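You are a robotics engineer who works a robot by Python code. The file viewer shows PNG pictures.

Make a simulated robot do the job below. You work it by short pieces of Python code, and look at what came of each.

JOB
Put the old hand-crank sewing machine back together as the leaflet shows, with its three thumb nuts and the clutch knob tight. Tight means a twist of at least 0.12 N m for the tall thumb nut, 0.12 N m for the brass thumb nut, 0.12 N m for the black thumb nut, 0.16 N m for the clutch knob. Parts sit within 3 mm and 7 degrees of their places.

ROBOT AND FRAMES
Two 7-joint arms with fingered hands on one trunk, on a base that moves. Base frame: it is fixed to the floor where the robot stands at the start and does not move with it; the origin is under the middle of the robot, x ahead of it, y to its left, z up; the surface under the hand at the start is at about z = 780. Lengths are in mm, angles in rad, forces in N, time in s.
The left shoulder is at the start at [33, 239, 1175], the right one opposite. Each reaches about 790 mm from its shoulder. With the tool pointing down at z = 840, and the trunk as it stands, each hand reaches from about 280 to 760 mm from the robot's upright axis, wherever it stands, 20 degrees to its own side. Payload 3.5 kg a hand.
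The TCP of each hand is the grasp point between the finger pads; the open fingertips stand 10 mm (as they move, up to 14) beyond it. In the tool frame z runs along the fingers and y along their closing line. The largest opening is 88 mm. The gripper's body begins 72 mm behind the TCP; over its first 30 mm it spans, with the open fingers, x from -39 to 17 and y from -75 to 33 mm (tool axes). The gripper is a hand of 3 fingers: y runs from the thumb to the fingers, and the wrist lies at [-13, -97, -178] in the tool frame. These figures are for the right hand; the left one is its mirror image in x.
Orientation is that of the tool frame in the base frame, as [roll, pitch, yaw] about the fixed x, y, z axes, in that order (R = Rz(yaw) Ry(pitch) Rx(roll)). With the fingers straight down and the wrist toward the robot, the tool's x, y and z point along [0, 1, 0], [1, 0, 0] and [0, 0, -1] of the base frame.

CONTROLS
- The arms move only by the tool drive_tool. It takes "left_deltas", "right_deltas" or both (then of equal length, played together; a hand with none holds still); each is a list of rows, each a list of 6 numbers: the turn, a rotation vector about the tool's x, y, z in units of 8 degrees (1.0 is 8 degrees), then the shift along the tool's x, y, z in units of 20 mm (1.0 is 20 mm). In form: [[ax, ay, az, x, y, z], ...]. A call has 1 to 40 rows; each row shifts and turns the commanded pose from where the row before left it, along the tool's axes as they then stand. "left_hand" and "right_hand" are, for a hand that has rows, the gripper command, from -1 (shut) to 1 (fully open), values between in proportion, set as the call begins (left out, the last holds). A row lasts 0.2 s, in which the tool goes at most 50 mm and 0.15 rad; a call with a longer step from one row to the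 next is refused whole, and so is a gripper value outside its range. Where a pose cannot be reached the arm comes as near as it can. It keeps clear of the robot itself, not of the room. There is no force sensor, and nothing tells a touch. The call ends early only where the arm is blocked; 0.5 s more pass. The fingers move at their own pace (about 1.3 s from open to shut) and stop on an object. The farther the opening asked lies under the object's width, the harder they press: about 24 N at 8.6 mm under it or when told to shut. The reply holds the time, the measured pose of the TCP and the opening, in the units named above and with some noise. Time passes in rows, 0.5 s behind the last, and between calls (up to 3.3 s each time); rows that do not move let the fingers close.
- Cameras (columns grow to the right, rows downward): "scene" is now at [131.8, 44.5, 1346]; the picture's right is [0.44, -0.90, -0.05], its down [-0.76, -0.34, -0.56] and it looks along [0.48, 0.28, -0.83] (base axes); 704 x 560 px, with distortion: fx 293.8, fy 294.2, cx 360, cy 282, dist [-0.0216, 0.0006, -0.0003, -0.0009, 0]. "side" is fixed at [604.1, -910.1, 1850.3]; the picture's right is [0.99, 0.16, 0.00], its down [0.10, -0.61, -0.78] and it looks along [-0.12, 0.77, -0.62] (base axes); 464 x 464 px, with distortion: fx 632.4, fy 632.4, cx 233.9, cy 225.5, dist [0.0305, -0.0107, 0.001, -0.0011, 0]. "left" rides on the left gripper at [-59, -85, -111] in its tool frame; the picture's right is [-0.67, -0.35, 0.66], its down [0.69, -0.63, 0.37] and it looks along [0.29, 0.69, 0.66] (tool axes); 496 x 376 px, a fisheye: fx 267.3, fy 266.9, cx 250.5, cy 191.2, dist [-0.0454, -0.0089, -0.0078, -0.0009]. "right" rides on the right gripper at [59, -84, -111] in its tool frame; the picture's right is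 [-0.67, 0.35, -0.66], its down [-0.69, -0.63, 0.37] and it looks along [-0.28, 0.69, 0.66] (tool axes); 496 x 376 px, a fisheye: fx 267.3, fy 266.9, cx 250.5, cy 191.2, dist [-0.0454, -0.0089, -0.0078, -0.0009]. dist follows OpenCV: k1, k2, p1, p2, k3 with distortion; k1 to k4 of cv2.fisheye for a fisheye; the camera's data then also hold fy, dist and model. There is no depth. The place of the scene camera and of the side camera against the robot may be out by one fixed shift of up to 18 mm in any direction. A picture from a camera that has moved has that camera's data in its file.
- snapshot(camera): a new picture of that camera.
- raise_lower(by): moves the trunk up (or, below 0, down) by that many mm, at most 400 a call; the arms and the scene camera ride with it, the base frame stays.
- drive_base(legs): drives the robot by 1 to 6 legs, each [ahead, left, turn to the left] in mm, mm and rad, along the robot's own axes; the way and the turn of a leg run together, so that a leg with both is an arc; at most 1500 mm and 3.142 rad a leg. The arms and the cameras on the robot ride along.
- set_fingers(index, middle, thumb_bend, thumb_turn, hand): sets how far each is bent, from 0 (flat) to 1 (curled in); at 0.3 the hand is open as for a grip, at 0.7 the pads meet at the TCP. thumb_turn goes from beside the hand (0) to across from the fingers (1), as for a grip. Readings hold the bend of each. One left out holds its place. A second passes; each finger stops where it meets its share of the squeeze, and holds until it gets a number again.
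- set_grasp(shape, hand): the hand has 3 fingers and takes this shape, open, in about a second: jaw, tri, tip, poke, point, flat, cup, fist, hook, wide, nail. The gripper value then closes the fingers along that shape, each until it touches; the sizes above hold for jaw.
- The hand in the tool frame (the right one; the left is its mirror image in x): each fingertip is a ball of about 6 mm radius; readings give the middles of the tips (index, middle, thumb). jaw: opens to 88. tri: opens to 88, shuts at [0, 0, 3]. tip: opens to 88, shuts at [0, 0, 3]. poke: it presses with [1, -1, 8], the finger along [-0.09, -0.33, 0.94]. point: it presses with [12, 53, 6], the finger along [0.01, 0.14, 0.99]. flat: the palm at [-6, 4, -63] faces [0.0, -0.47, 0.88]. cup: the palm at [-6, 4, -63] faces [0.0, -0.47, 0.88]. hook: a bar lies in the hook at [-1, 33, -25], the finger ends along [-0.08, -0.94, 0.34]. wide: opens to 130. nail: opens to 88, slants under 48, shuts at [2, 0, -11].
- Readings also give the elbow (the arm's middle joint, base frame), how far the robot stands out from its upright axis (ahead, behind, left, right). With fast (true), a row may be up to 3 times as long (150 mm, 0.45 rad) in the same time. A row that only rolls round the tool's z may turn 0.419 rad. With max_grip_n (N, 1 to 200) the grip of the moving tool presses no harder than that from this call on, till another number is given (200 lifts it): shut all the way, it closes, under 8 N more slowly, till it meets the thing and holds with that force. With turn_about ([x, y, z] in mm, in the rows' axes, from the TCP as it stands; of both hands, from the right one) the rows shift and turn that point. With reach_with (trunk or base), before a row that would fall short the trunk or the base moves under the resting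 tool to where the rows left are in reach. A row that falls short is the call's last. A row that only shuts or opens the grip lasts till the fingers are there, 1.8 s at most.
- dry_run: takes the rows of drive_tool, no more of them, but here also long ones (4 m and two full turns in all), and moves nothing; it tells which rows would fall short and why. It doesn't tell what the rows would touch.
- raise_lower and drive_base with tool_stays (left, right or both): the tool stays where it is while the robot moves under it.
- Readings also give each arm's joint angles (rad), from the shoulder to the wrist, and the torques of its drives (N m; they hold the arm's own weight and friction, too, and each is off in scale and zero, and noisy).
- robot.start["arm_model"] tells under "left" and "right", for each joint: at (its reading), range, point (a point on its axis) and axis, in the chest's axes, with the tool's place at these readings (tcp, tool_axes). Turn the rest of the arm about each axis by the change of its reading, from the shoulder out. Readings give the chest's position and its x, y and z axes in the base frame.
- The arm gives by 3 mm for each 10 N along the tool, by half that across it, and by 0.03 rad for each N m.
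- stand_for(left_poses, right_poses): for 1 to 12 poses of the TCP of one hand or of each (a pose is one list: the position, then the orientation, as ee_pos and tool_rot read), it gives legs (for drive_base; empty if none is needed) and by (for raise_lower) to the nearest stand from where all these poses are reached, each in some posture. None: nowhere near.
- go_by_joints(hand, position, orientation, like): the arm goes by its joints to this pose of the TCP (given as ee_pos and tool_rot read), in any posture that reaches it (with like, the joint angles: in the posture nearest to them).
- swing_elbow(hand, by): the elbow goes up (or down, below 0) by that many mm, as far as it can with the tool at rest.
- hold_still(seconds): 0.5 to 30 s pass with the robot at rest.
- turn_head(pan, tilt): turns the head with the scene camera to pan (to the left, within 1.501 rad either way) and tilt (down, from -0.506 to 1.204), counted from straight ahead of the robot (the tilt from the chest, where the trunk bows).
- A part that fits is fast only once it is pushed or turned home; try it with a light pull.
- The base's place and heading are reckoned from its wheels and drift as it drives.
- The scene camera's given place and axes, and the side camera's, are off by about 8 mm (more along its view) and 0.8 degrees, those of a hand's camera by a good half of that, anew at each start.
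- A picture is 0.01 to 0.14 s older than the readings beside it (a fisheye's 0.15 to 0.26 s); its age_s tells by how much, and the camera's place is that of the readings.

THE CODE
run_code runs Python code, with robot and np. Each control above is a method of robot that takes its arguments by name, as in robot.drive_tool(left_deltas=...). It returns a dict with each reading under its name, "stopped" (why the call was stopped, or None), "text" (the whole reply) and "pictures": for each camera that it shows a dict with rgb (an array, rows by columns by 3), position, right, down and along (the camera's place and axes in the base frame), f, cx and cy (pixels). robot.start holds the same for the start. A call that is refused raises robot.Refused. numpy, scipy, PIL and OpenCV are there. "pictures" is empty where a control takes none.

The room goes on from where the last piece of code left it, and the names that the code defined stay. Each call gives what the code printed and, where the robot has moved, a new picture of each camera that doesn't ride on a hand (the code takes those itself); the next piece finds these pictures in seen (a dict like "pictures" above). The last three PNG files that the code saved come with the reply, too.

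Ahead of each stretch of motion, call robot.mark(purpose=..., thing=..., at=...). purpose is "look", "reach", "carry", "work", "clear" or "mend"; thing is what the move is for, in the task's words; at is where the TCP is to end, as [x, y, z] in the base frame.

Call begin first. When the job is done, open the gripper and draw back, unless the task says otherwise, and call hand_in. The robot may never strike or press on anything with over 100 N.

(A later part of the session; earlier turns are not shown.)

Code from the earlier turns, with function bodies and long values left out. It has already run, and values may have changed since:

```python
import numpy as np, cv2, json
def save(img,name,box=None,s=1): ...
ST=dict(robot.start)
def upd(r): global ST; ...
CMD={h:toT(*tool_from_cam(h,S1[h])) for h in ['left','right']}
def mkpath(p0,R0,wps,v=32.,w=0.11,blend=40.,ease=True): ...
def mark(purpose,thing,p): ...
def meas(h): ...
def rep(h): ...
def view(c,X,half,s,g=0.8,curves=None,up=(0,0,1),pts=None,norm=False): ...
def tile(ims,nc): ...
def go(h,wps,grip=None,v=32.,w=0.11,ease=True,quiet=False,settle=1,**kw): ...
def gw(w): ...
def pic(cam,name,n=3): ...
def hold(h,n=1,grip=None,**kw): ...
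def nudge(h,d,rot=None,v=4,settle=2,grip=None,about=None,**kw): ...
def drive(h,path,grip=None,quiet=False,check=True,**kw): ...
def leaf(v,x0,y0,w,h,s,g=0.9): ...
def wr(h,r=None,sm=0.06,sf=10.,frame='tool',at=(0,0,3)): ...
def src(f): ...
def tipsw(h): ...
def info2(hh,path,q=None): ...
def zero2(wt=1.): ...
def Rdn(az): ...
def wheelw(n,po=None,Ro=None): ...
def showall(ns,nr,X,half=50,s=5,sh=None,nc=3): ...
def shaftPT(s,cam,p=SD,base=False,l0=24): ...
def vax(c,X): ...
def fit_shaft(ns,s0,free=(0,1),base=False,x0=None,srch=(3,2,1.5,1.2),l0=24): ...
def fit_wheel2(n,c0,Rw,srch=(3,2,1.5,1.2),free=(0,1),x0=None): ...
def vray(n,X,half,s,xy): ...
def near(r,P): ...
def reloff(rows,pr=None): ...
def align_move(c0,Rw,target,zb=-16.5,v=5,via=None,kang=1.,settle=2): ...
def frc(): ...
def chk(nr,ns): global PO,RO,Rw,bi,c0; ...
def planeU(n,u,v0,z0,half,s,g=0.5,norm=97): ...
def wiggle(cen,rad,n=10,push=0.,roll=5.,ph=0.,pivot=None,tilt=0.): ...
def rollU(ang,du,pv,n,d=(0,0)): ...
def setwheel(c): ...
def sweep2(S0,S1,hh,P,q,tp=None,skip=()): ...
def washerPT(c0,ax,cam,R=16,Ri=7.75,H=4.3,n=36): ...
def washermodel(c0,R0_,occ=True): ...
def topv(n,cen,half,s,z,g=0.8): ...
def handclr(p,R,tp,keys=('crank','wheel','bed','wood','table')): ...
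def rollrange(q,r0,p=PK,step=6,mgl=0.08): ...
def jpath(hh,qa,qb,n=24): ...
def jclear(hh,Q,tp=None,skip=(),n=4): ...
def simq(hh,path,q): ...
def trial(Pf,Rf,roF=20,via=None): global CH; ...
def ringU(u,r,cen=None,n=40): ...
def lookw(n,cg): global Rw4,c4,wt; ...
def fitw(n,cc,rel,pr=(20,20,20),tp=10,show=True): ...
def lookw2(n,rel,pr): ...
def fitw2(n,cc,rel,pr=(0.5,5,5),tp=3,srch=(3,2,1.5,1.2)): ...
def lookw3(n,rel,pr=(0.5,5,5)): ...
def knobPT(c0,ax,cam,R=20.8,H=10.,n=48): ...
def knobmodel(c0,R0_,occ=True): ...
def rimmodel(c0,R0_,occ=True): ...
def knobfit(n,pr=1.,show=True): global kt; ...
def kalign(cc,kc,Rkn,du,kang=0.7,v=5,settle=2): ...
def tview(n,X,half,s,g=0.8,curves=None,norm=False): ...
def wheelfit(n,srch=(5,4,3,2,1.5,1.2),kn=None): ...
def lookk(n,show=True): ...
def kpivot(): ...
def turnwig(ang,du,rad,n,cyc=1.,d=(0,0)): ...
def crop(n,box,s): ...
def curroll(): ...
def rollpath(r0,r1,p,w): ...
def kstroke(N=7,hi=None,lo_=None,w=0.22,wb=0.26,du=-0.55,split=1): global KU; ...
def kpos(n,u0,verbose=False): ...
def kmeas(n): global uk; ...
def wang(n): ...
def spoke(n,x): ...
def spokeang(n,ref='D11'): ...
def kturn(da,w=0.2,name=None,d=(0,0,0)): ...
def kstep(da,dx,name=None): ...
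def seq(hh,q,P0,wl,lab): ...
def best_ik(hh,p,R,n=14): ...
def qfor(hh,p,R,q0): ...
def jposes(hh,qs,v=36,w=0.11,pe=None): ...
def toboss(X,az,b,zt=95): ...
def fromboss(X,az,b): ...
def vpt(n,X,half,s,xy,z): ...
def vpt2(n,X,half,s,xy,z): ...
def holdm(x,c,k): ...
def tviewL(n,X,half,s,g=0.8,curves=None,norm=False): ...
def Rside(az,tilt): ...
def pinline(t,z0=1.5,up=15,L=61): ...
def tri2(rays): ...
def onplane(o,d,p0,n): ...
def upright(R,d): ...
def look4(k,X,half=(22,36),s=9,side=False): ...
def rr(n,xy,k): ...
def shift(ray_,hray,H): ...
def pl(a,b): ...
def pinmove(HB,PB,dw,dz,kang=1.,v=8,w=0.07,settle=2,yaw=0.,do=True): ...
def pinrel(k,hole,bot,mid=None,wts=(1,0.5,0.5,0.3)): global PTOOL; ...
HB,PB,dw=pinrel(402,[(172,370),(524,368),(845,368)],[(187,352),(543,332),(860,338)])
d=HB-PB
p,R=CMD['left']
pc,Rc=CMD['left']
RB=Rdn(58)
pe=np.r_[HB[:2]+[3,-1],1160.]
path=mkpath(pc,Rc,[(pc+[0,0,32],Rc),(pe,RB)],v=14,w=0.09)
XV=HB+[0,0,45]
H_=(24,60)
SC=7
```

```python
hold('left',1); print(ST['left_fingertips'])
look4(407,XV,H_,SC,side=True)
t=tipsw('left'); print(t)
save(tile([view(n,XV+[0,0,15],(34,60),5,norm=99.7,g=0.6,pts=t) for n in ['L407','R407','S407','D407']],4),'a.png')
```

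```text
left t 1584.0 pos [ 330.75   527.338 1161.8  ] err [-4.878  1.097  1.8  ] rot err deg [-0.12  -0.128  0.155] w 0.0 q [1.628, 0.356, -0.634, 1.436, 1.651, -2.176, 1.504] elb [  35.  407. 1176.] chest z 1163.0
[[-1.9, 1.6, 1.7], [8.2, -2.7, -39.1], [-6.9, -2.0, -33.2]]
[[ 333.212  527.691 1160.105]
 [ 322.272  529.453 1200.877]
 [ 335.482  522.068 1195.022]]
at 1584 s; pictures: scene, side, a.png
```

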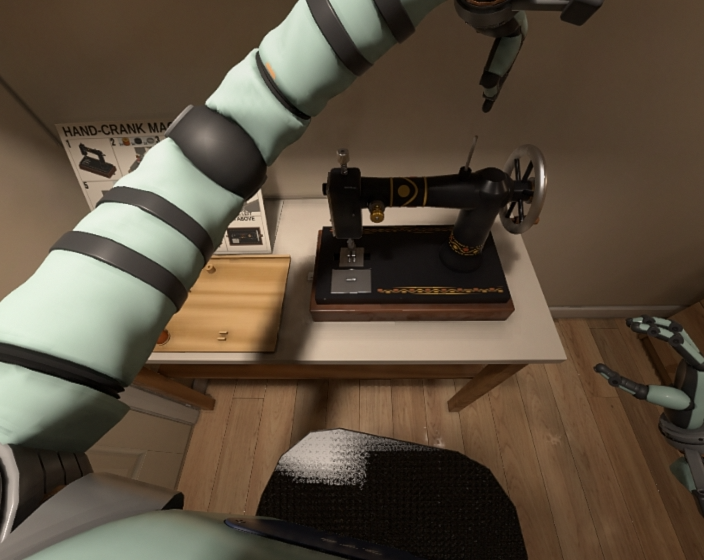

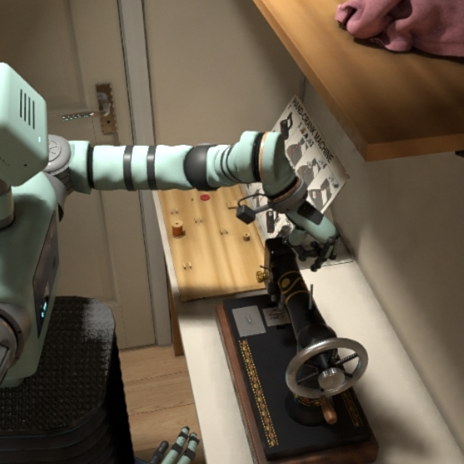

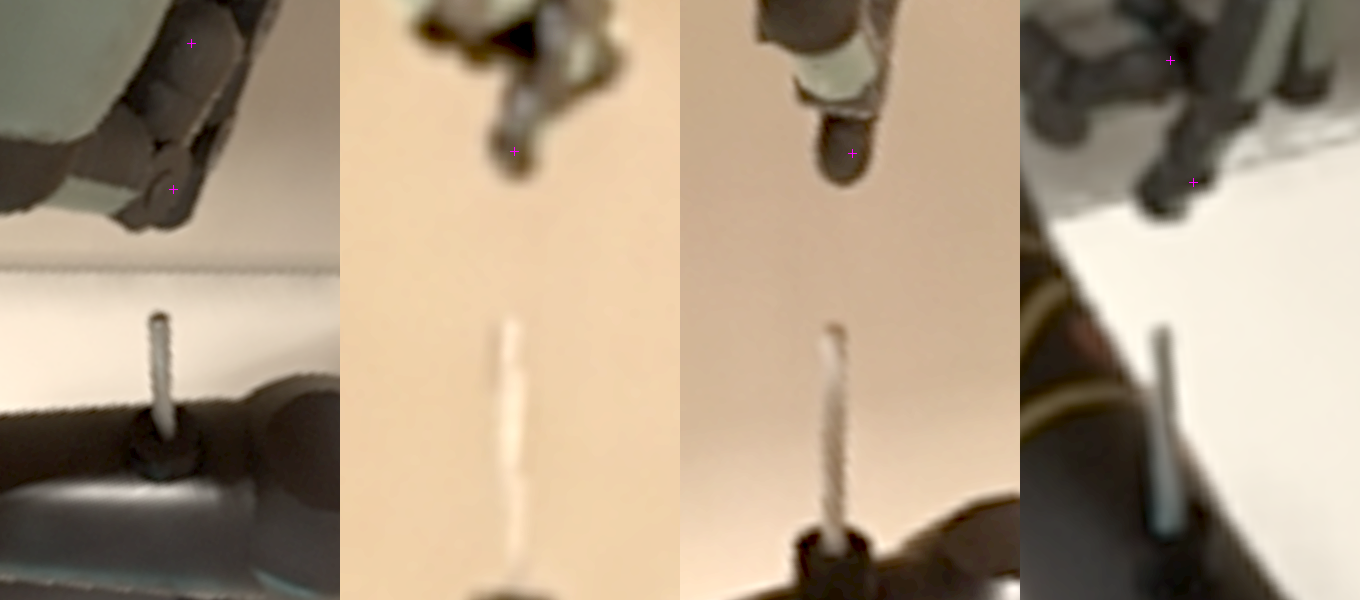

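```python
def rel3(k,X,half,s,A_px,B_px,zA,wts=(1,0.6,0.6,0.3)):
    """place of B against A, from matching pixels in tiled views; A is put at height zA on the left camera's ray"""
    ns=['L%d'%k,'R%d'%k,'S%d'%k,'D%d'%k]; W_=int(2*half[0]*s); f=lambda i,xy: vray(ns[i],X,half,s,(xy[0]-W_*i,xy[1]))
    use=[i for i in range(len(A_px)) if A_px[i] is not None]; hs={i:f(i,A_px[i]) for i in use}
    o,d=hs[use[0]]; Hh=o+d*(zA-o[2])/d[2]; A=np.zeros((3,3)); b=np.zeros(3); rays=[]
    for i in use:
        o,d=shift(f(i,B_px[i]),hs[i],Hh); M=(np.eye(3)-np.outer(d,d))*wts[i]**2; A+=M; b+=M@o; rays.append((o,d))
    B=np.linalg.solve(A,b); print('A',Hh,'B-A',B-Hh,'res',[round(float(np.linalg.norm(np.cross(B-o,d))),1) for o,d in rays]); return Hh,B-Hh
PT,d=rel3(407,XV+[0,0,15],(34,60),5,[(159,318),(511,318),(835,325)],[(168,198),(514,158),(845,157)],1123.)
p,R=CMD['left']; mark('work','spool pin',p+[-d[0],-d[1],-d[2]-4])
go('left',[(p+[-d[0],-d[1],-d[2]+8.5],R)],v=8,settle=2); zero2(1.)
XV=PT+[0,0,3]; H_=(13,18); SC=13.6; look4(408,XV,H_,SC,side=True); print(ST['left_fingertips'])
```

```text
A [ 330.395  526.281 1123.   ] B-A [ 1.719  0.785 35.338] res [0.2, 1.7, 1.2]
left t 1585.7 pos [ 330.353  525.992 1135.6  ] err [-3.556  0.535  2.438] rot err deg [-0.12  -0.128  0.155] w 0.0 q [1.566, 0.361, -0.654, 1.494, 1.606, -2.145, 1.508] elb [  26.  409. 1160.] chest z 1163.0
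[[-2.2, 0.2, 2.2], [8.2, -2.7, -39.1], [-4.6, -2.2, -34.6]]
at 1586 s; pictures: scene, side, a.png
```

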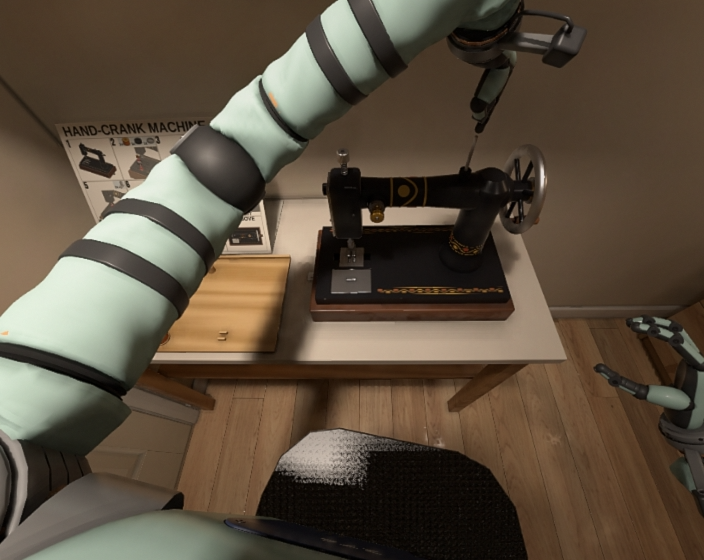

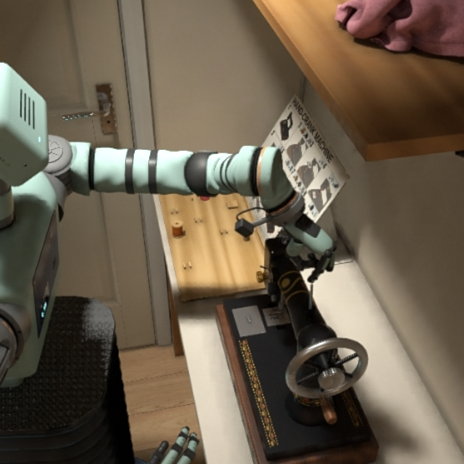

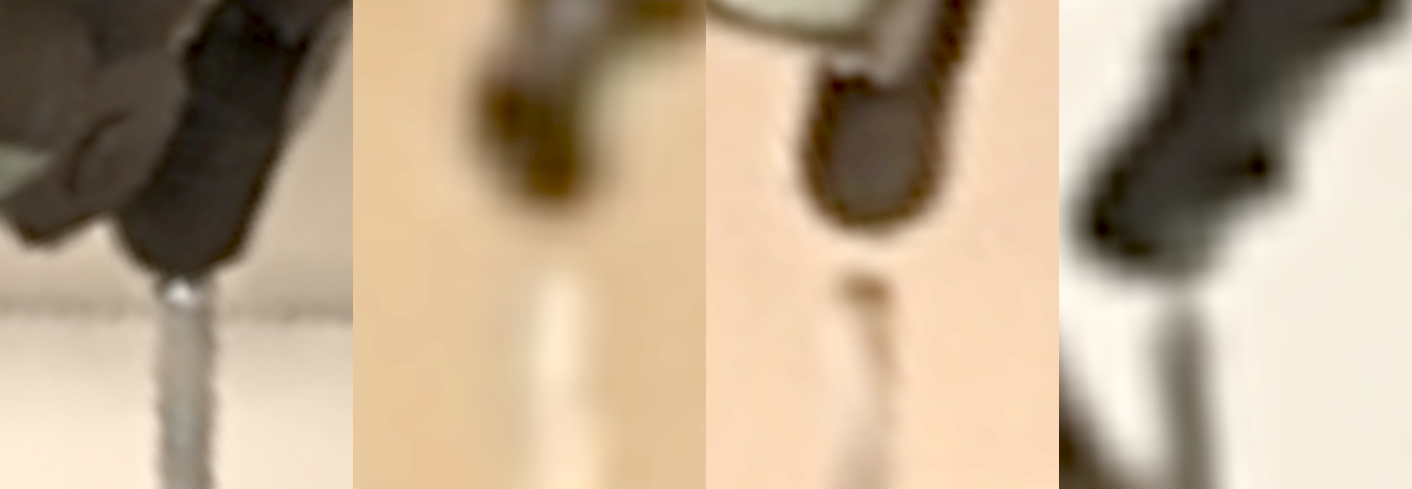

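```python
_,d=rel3(408,XV,H_,SC,[(186,292),(558,262),(860,285),(1180,308)],[(182,212),(540,155),(872,163),(1148,215)],1123.)
p,R=CMD['left']
go('left',[(p+[-d[0],-d[1],-1.5],R),(p+[-d[0],-d[1],-7],R)],v=2,ease=False,settle=1); print(ST['left_fingertips'][0],wr('left',frame='table'))
XV=PT+[0,0,-3]; look4(409,XV,H_,SC,side=True)
```

```text
A [ 331.123  524.276 1123.   ] B-A [-0.29  -0.616  9.376] res [0.1, 1.4, 1.4, 1.6]
left t 1586.9 pos [ 330.518  524.435 1129.   ] err [-3.681 -1.637  2.838] rot err deg [-0.104 -0.34   0.098] w 0.0 q [1.555, 0.358, -0.66, 1.492, 1.587, -2.129, 1.497] elb [  27.  409. 1156.] chest z 1164.7
[-2.2, 0.2, 2.2] (array([-0.8, -1.2,  4.6]), array([-0.002,  0.01 , -0.044]), 0.061)
at 1587 s; pictures: scene, side, a.png
```

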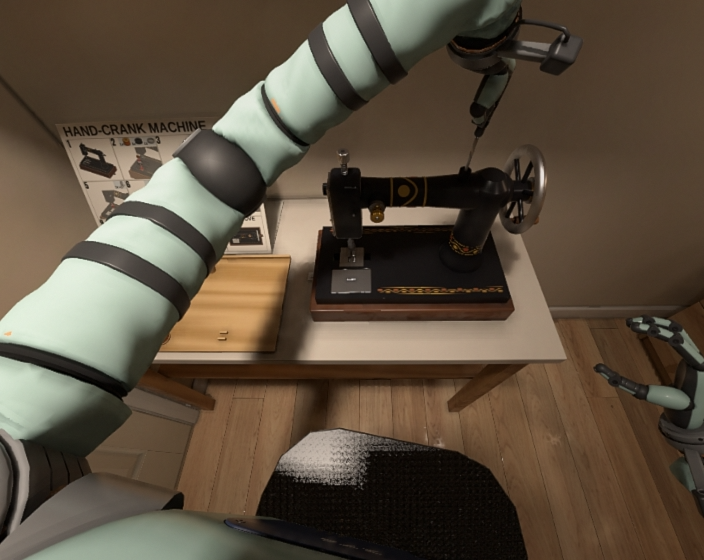

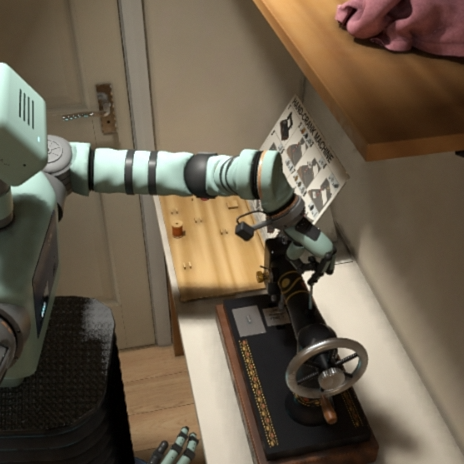

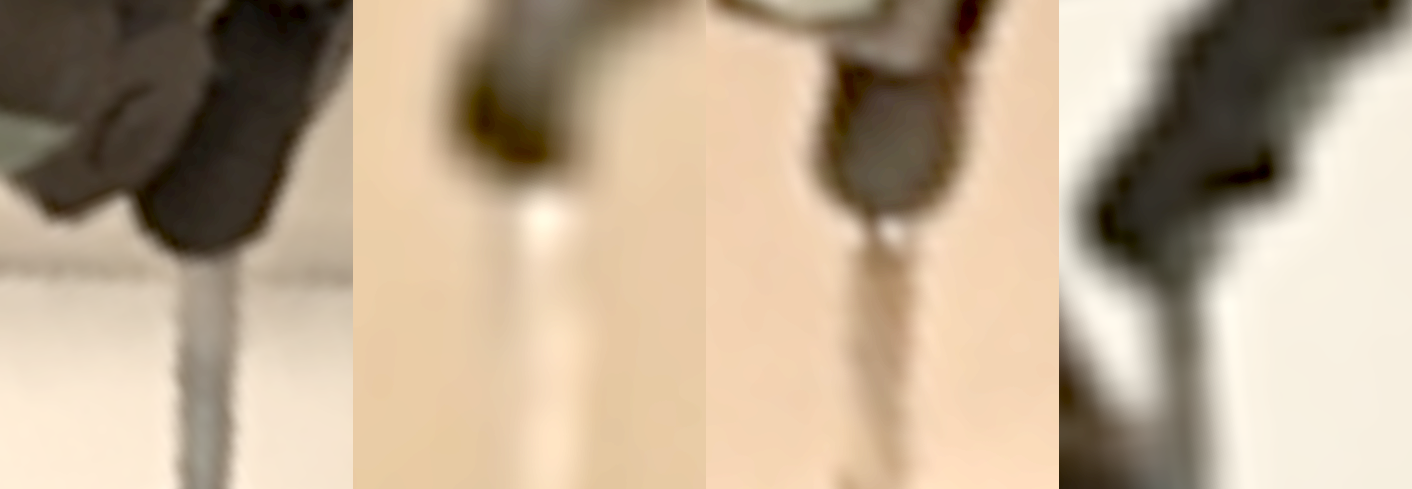

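```python
for i in range(3):
    nudge('left',[0.2,1.0,-3],v=1.5,settle=1); F=wr('left',frame='table'); print('   ',ST['left_fingertips'][0],F)
    if F[0][2]>20 or abs(ST['left_fingertips'][0][1])>4: break
XV=PT+[0,0,-6]; look4(410,XV,H_,SC,side=True)
```

```text
left t 1588.1 pos [ 330.141  527.993 1126.7  ] err [-4.258  0.921  3.538] rot err deg [-0.007 -0.401  0.099] w 0.0 q [1.55, 0.356, -0.66, 1.492, 1.578, -2.122, 1.492] elb [  28.  404. 1150.] chest z 1164.6
    [-1.5, -0.9, 1.5] (array([0.2, 0.3, 7.2]), array([ 0.025, -0.018,  0.074]), 0.061)
left t 1589.4 pos [ 330.013  526.226 1122.2  ] err [-4.585 -1.847  2.038] rot err deg [-0.15  -0.176  0.098] w 0.0 q [1.538, 0.358, -0.665, 1.504, 1.573, -2.119, 1.494] elb [  26.  409. 1152.] chest z 1164.5
    [-1.9, -2.5, 2.0] (array([ 0.7,  0.8, -0.6]), array([ 0.019, -0.012,  0.146]), 0.061)
left t 1590.6 pos [ 331.241  527.795 1119.1  ] err [-3.558 -1.278  1.938] rot err deg [-0.15  -0.176  0.098] w 0.0 q [1.534, 0.354, -0.665, 1.494, 1.56, -2.108, 1.48] elb [  23.  406. 1148.] chest z 1164.5
    [-2.0, -0.7, 2.3] (array([ 0.5, -0.2, -0.5]), array([ 0.009, -0.009,  0.172]), 0.061)
at 1591 s; pictures: scene, side, a.png
```

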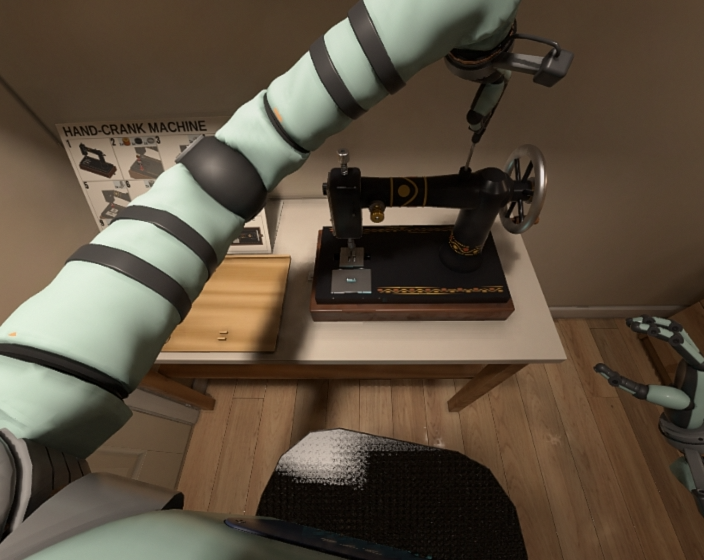

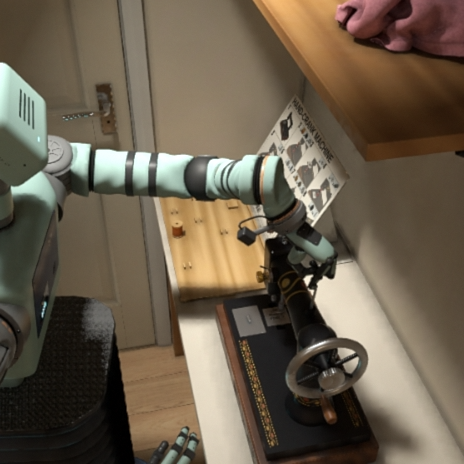

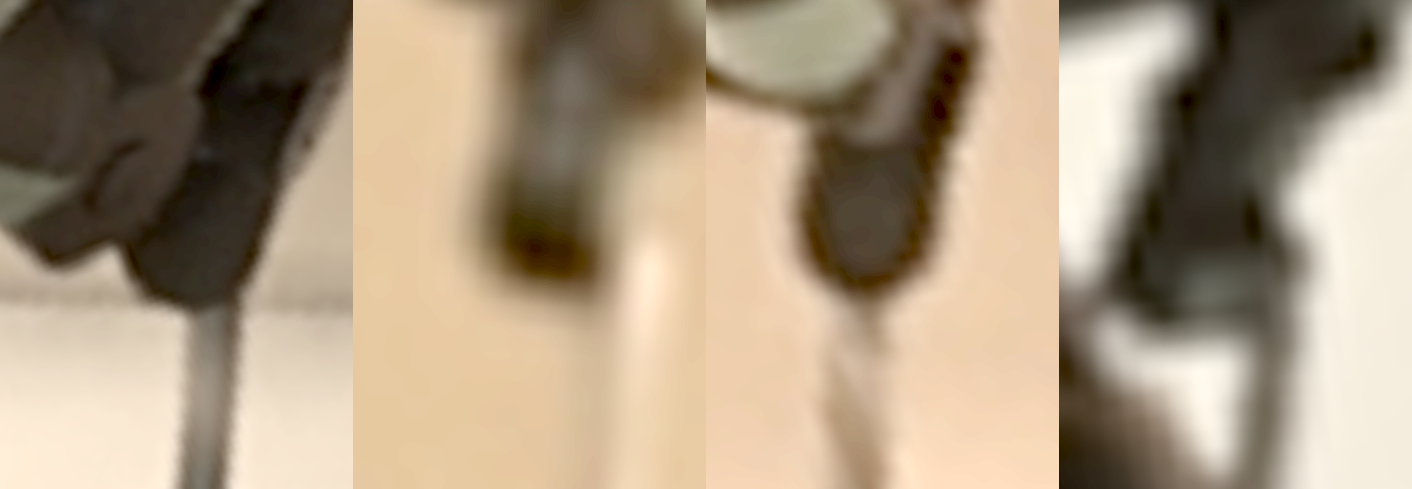

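```python
p,R=CMD['left']
go('left',[(p+[-0.5,-4,3],R),(p+[0,-1,14],R)],v=4,settle=2); print(ST['left_fingertips'][0],wr('left',frame='table'))
XV=HB+[0,0,30]; H_=(18,42); SC=9.8; look4(411,XV,H_,SC,side=True)
save(tile([view(n,XV,H_,SC,norm=99.7,g=0.6) for n in ['L407','R407','S407','D407']],4),'b.png')
```

```text
left t 1592.7 pos [ 330.164  528.625 1132.4  ] err [-4.635  0.553  1.238] rot err deg [-0.15  -0.176  0.098] w 0.0 q [1.564, 0.361, -0.658, 1.484, 1.593, -2.128, 1.491] elb [  28.  408. 1159.] chest z 1164.6
[-2.0, -0.3, 1.7] (array([-0.1,  0.2, -0.3]), array([ 0.026, -0.015,  0.075]), 0.061)
at 1593 s; pictures: scene, side, a.png, b.png
```

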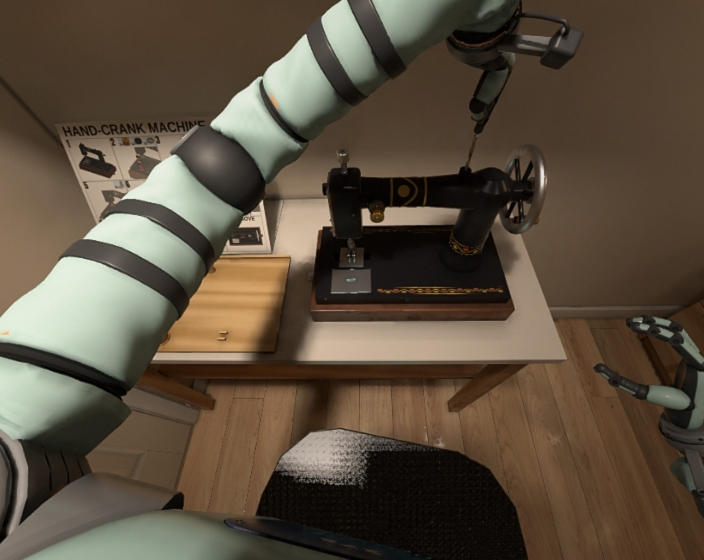

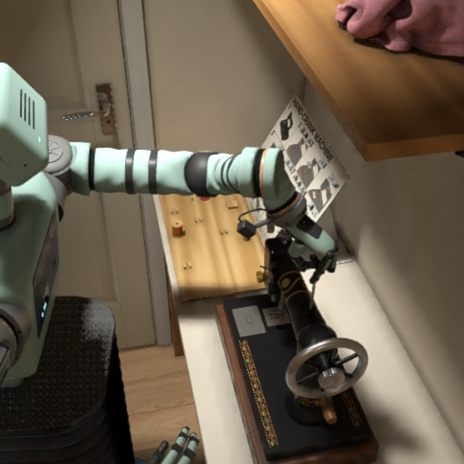

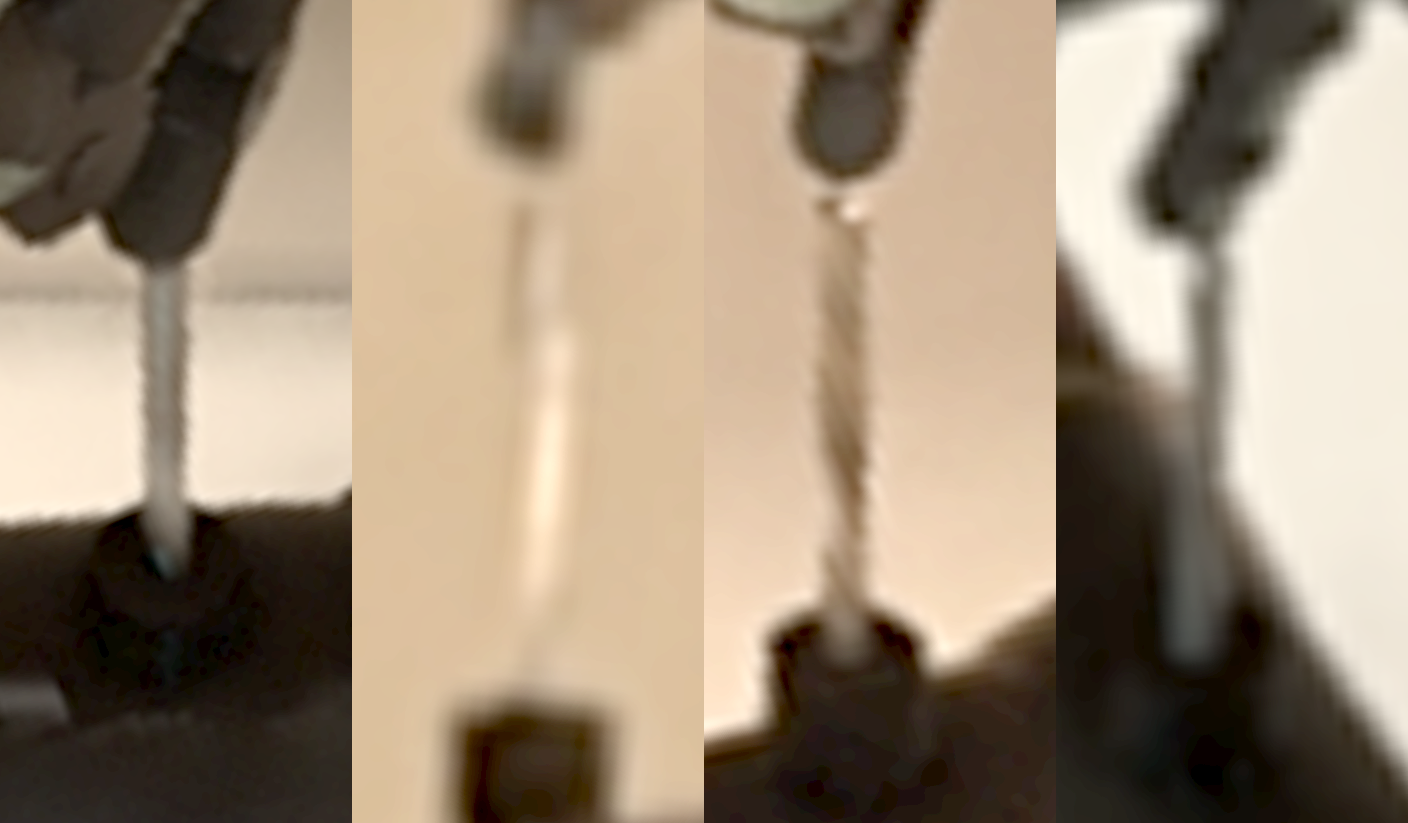

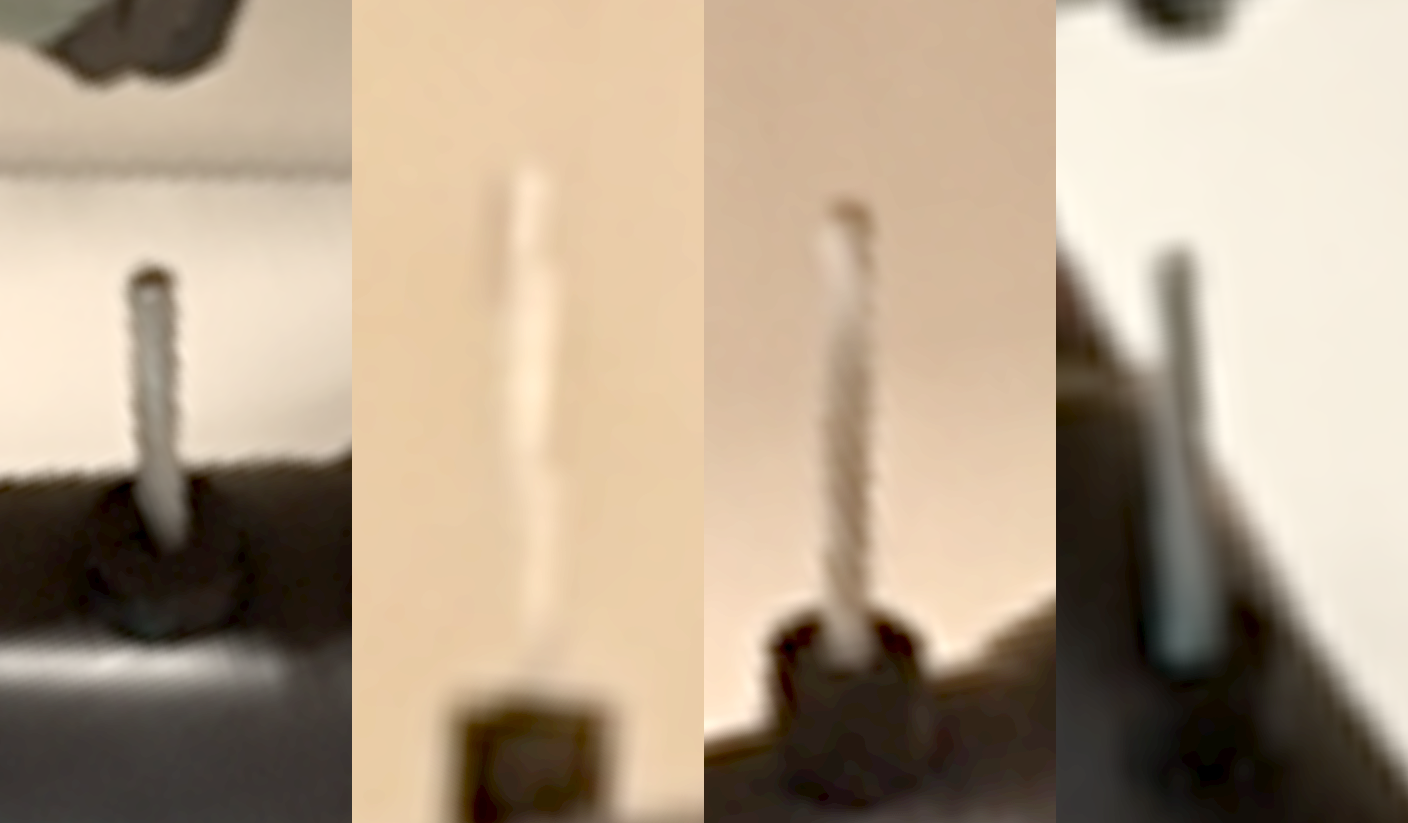

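```python
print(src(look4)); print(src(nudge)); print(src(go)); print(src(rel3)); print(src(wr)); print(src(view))
print(CMD['left'], meas('left'))
look4(412, np.array([332.6,527.2,1110.]), 30, 6)
```

```text
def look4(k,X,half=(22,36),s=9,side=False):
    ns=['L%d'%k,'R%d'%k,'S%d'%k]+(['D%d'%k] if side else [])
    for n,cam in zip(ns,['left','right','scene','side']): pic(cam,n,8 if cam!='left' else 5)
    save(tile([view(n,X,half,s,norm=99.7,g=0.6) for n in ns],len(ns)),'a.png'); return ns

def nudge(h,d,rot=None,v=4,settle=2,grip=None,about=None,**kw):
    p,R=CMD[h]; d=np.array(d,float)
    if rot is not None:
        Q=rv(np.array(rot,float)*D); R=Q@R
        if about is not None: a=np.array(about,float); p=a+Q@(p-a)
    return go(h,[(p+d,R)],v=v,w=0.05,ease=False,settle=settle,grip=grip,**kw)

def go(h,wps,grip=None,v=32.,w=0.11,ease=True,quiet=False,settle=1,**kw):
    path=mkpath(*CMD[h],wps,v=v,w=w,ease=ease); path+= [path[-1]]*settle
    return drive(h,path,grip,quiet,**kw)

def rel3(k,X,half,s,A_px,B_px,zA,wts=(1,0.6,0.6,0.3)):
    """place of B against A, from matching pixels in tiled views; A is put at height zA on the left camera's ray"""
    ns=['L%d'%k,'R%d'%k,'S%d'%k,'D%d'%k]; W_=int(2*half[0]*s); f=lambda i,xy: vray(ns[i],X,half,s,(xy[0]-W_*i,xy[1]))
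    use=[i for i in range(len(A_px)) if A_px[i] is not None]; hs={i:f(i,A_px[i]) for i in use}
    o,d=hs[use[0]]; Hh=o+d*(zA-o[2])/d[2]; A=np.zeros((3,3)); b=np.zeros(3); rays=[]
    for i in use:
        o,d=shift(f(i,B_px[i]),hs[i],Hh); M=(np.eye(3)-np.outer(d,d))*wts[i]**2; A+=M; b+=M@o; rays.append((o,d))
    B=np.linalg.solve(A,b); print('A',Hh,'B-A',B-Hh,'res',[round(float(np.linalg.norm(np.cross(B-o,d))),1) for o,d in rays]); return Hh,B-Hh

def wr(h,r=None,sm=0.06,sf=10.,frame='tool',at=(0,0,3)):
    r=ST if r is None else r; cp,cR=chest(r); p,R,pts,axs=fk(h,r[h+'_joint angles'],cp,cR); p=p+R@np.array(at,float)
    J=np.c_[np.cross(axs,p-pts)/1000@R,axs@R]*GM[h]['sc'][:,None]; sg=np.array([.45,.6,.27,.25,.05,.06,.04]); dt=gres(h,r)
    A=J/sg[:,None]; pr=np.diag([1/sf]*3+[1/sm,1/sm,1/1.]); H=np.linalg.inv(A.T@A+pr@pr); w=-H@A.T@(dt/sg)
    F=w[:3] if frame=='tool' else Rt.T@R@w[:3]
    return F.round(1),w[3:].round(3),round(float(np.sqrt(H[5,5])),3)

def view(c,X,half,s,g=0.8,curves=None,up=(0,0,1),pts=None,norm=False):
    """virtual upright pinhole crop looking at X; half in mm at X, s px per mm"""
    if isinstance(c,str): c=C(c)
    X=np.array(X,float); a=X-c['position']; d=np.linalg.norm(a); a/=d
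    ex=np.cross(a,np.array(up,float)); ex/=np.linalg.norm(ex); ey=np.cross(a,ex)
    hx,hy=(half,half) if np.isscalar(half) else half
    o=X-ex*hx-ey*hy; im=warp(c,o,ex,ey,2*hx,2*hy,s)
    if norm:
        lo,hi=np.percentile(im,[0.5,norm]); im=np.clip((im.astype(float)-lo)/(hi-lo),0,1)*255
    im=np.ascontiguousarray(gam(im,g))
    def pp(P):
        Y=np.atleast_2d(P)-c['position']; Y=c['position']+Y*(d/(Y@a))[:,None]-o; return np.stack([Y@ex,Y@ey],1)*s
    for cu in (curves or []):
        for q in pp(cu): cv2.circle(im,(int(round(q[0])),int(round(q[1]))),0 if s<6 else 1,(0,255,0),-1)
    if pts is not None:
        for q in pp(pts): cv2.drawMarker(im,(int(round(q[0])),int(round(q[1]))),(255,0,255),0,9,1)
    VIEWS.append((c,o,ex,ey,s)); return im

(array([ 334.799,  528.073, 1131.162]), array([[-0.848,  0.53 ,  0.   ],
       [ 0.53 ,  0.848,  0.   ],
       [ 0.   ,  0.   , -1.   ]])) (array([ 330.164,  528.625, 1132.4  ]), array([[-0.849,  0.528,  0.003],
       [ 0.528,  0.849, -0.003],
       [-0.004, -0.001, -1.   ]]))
at 1593 s; pictures: a.png
```

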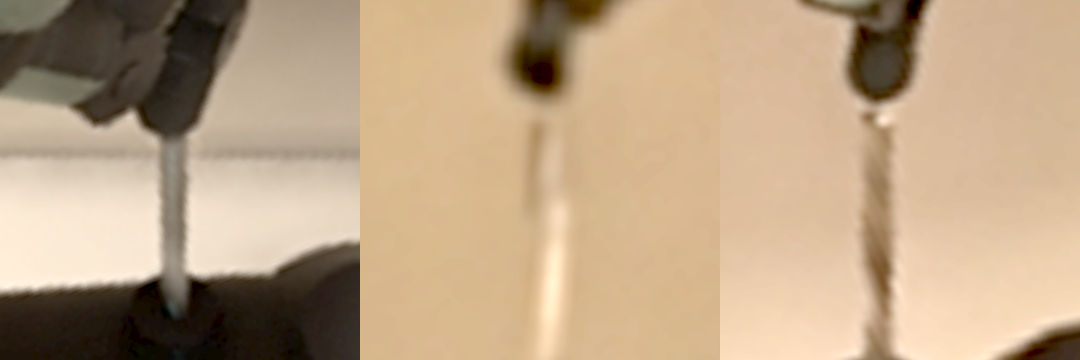

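```python
X=np.array([332.6,527.2,1100.])
look4(413, X, (22,48), 8, side=True)
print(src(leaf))
print(wr('left'))
```

```text
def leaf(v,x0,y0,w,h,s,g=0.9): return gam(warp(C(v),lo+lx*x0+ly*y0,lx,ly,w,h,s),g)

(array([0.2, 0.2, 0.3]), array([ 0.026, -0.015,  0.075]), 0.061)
at 1593 s; pictures: a.png
```

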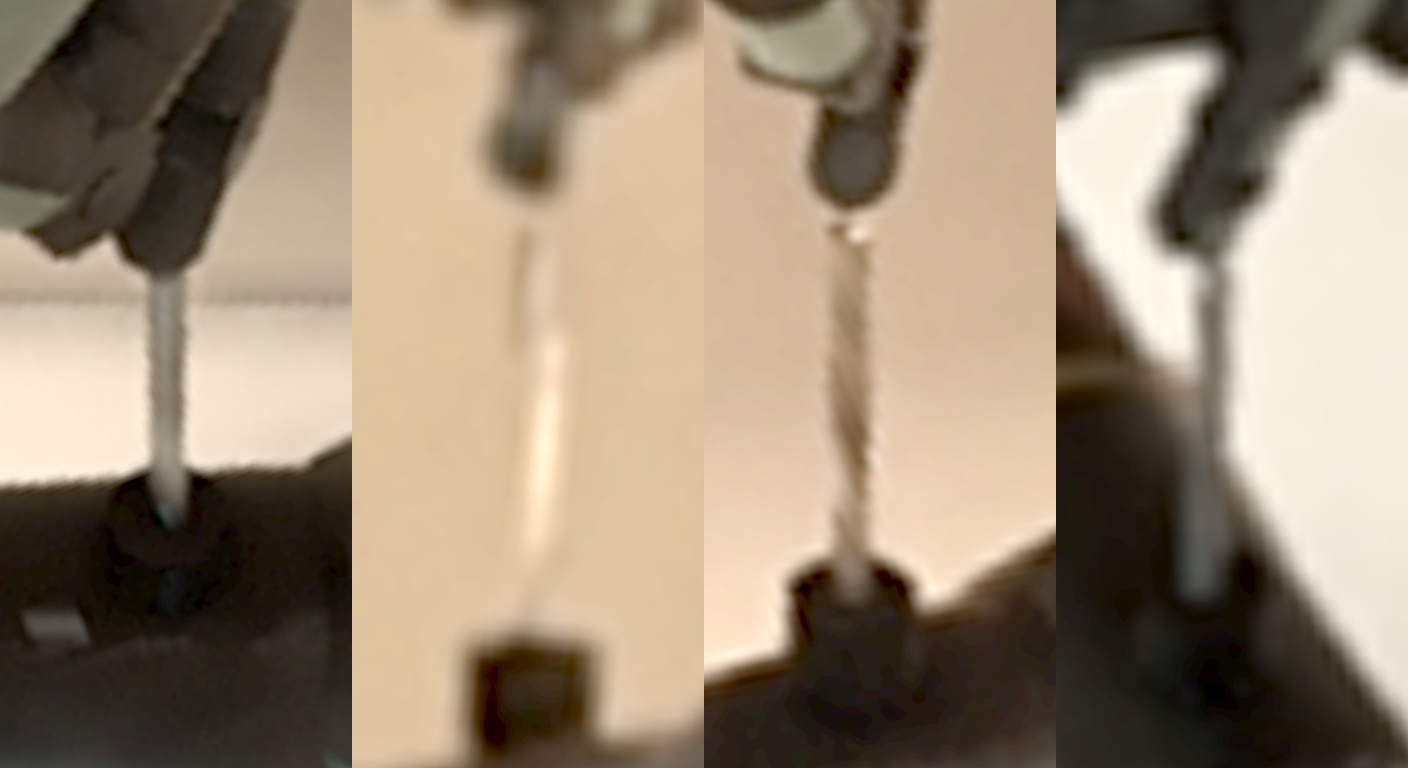

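```python
h='left'
mark('work','spool pin',CMD[h][0]+[0.5,4.3,-8])
nudge(h,[0.5,4.3,0],v=3,settle=1)
nudge(h,[0,0,-4],v=2,settle=2)
print(CMD[h][0],meas(h)[0],wr(h))
look4(414, X, (22,48), 8, side=True)
```

```text
left t 1593.4 pos [ 329.915  532.242 1132.9  ] err [-5.384 -0.131  1.738] rot err deg [-0.15  -0.176  0.098] w 0.0 q [1.567, 0.358, -0.654, 1.464, 1.585, -2.119, 1.471] elb [  29.  407. 1159.] chest z 1164.6
left t 1594.3 pos [ 331.928  532.77  1129.2  ] err [-3.371  0.397  2.038] rot err deg [-0.15  -0.176  0.098] w 0.0 q [1.55, 0.342, -0.639, 1.466, 1.566, -2.129, 1.47] elb [  29.  405. 1152.] chest z 1164.5
[ 335.299  532.373 1127.162] [ 331.928  532.77  1129.2  ] (array([ 0.1, -0.1, -0.4]), array([0.009, 0.004, 0.046]), 0.061)
at 1594 s; pictures: scene, side, a.png
```

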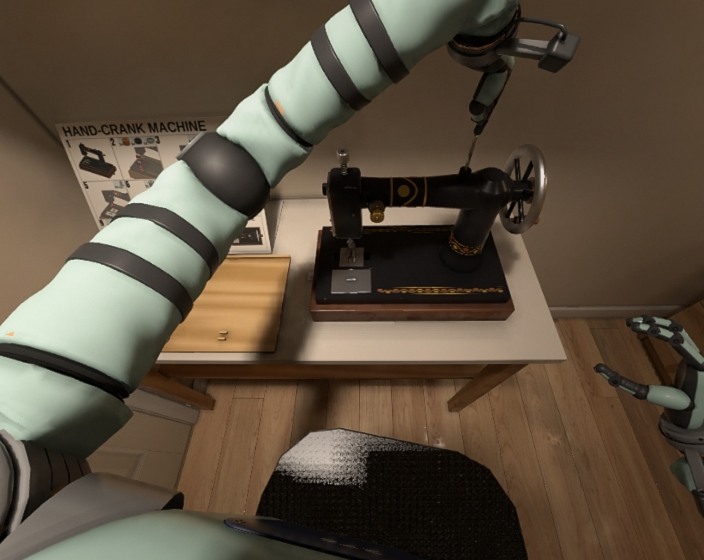

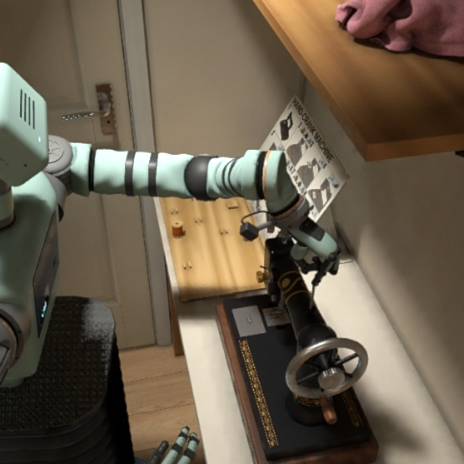

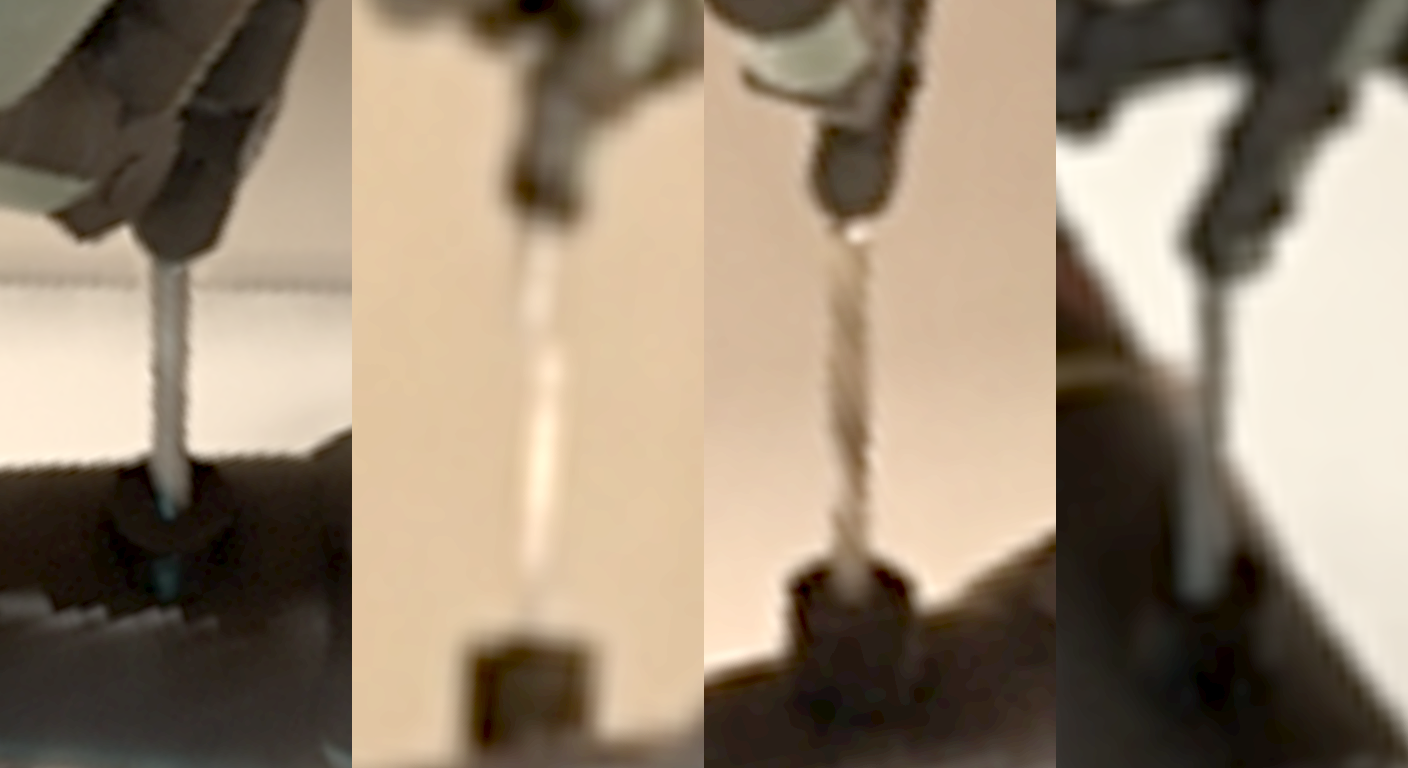

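```python
def pr(d,v=1.5):
    nudge(h,d,v=v,settle=2); print(CMD[h][0].round(1),meas(h)[0].round(1),wr(h),tipsw(h)[0].round(1) if True else '')
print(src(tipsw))
pr([0,0.3,-4.5])
look4(415, X, (22,48), 8, side=True)
```

```text
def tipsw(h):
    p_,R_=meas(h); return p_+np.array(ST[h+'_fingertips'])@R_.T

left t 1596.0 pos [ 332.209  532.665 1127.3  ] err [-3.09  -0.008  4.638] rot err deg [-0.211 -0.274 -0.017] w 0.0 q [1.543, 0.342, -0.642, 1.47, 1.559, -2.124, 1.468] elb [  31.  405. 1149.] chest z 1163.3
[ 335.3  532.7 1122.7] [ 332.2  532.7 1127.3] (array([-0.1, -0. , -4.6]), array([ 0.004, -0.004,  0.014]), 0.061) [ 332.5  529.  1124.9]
at 1596 s; pictures: scene, side, a.png
```

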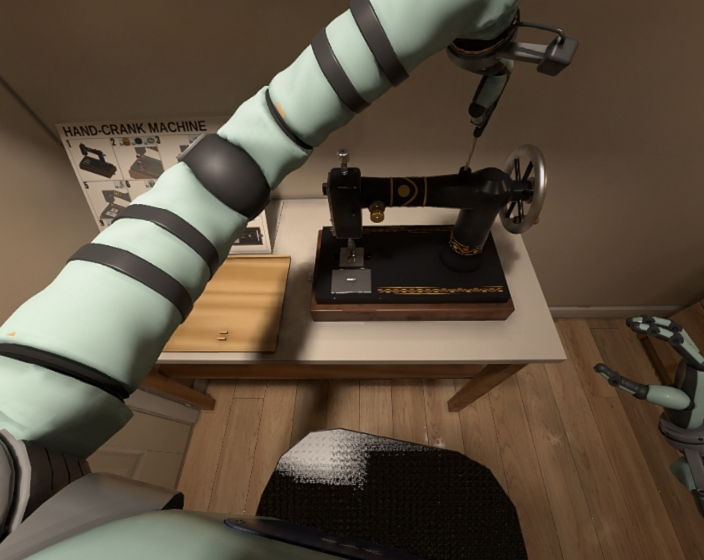

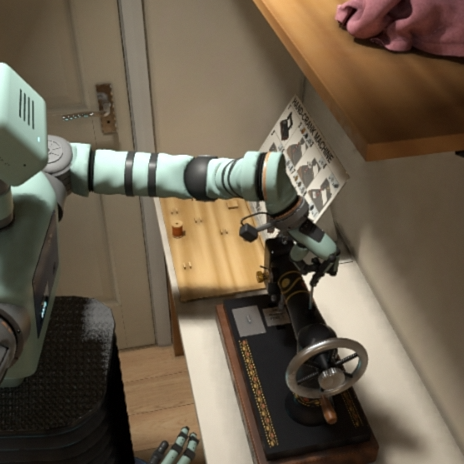

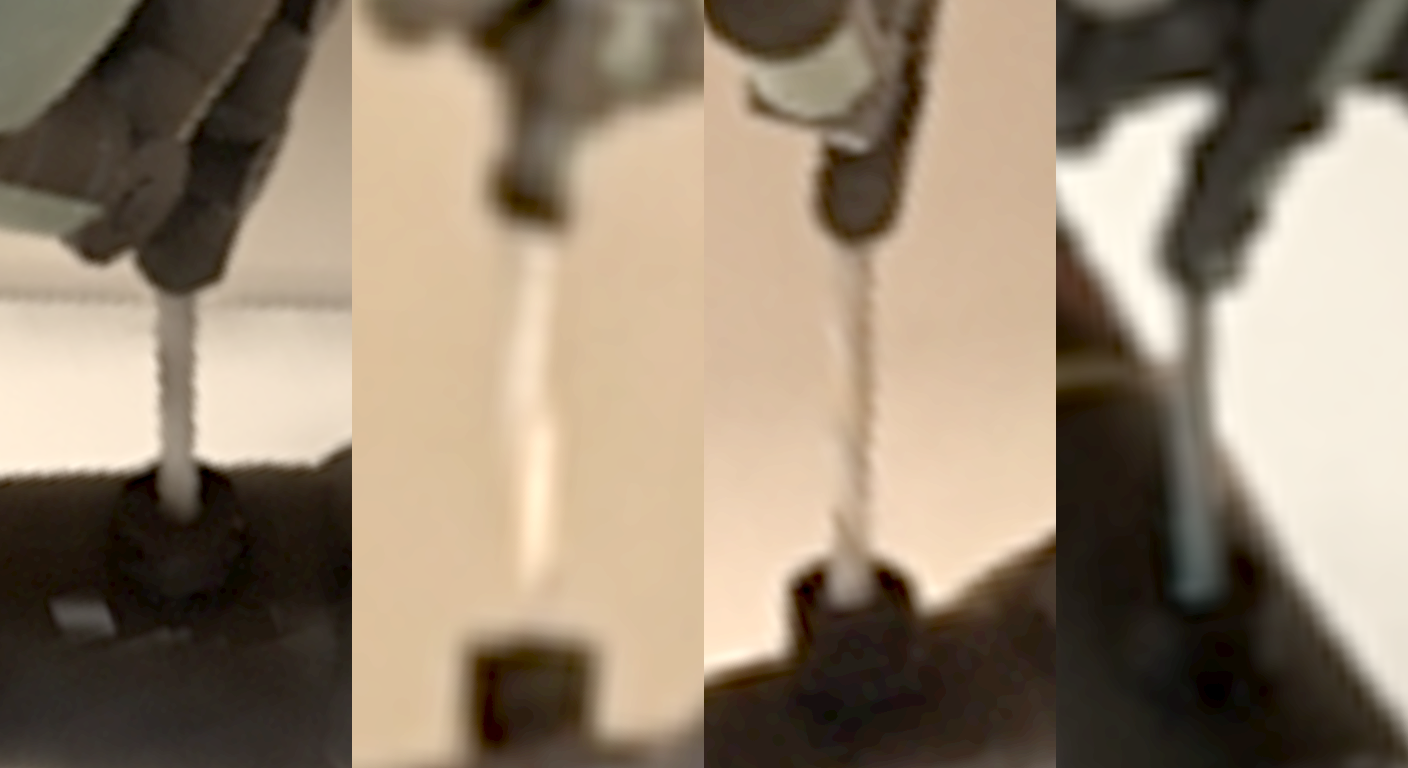

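```python
pr([0.3,1.8,-5])
print(ST['left_fingertips'])
look4(416, X, (22,48), 8, side=True)
```

```text
left t 1597.4 pos [ 331.294  535.356 1123.2  ] err [-4.305  0.883  5.538] rot err deg [-0.104 -0.34   0.098] w 0.0 q [1.534, 0.34, -0.642, 1.463, 1.541, -2.108, 1.45] elb [  31.  402. 1148.] chest z 1163.4
[ 335.6  534.5 1117.7] [ 331.3  535.4 1123.2] (array([ 0. , -0.2, -8.8]), array([ 0.019, -0.026,  0.074]), 0.061) [ 333.9  536.5 1120.2]
[[-1.6, 2.3, 3.0], [8.2, -2.7, -39.1], [-5.4, -1.7, -34.2]]
at 1597 s; pictures: scene, side, a.png
```

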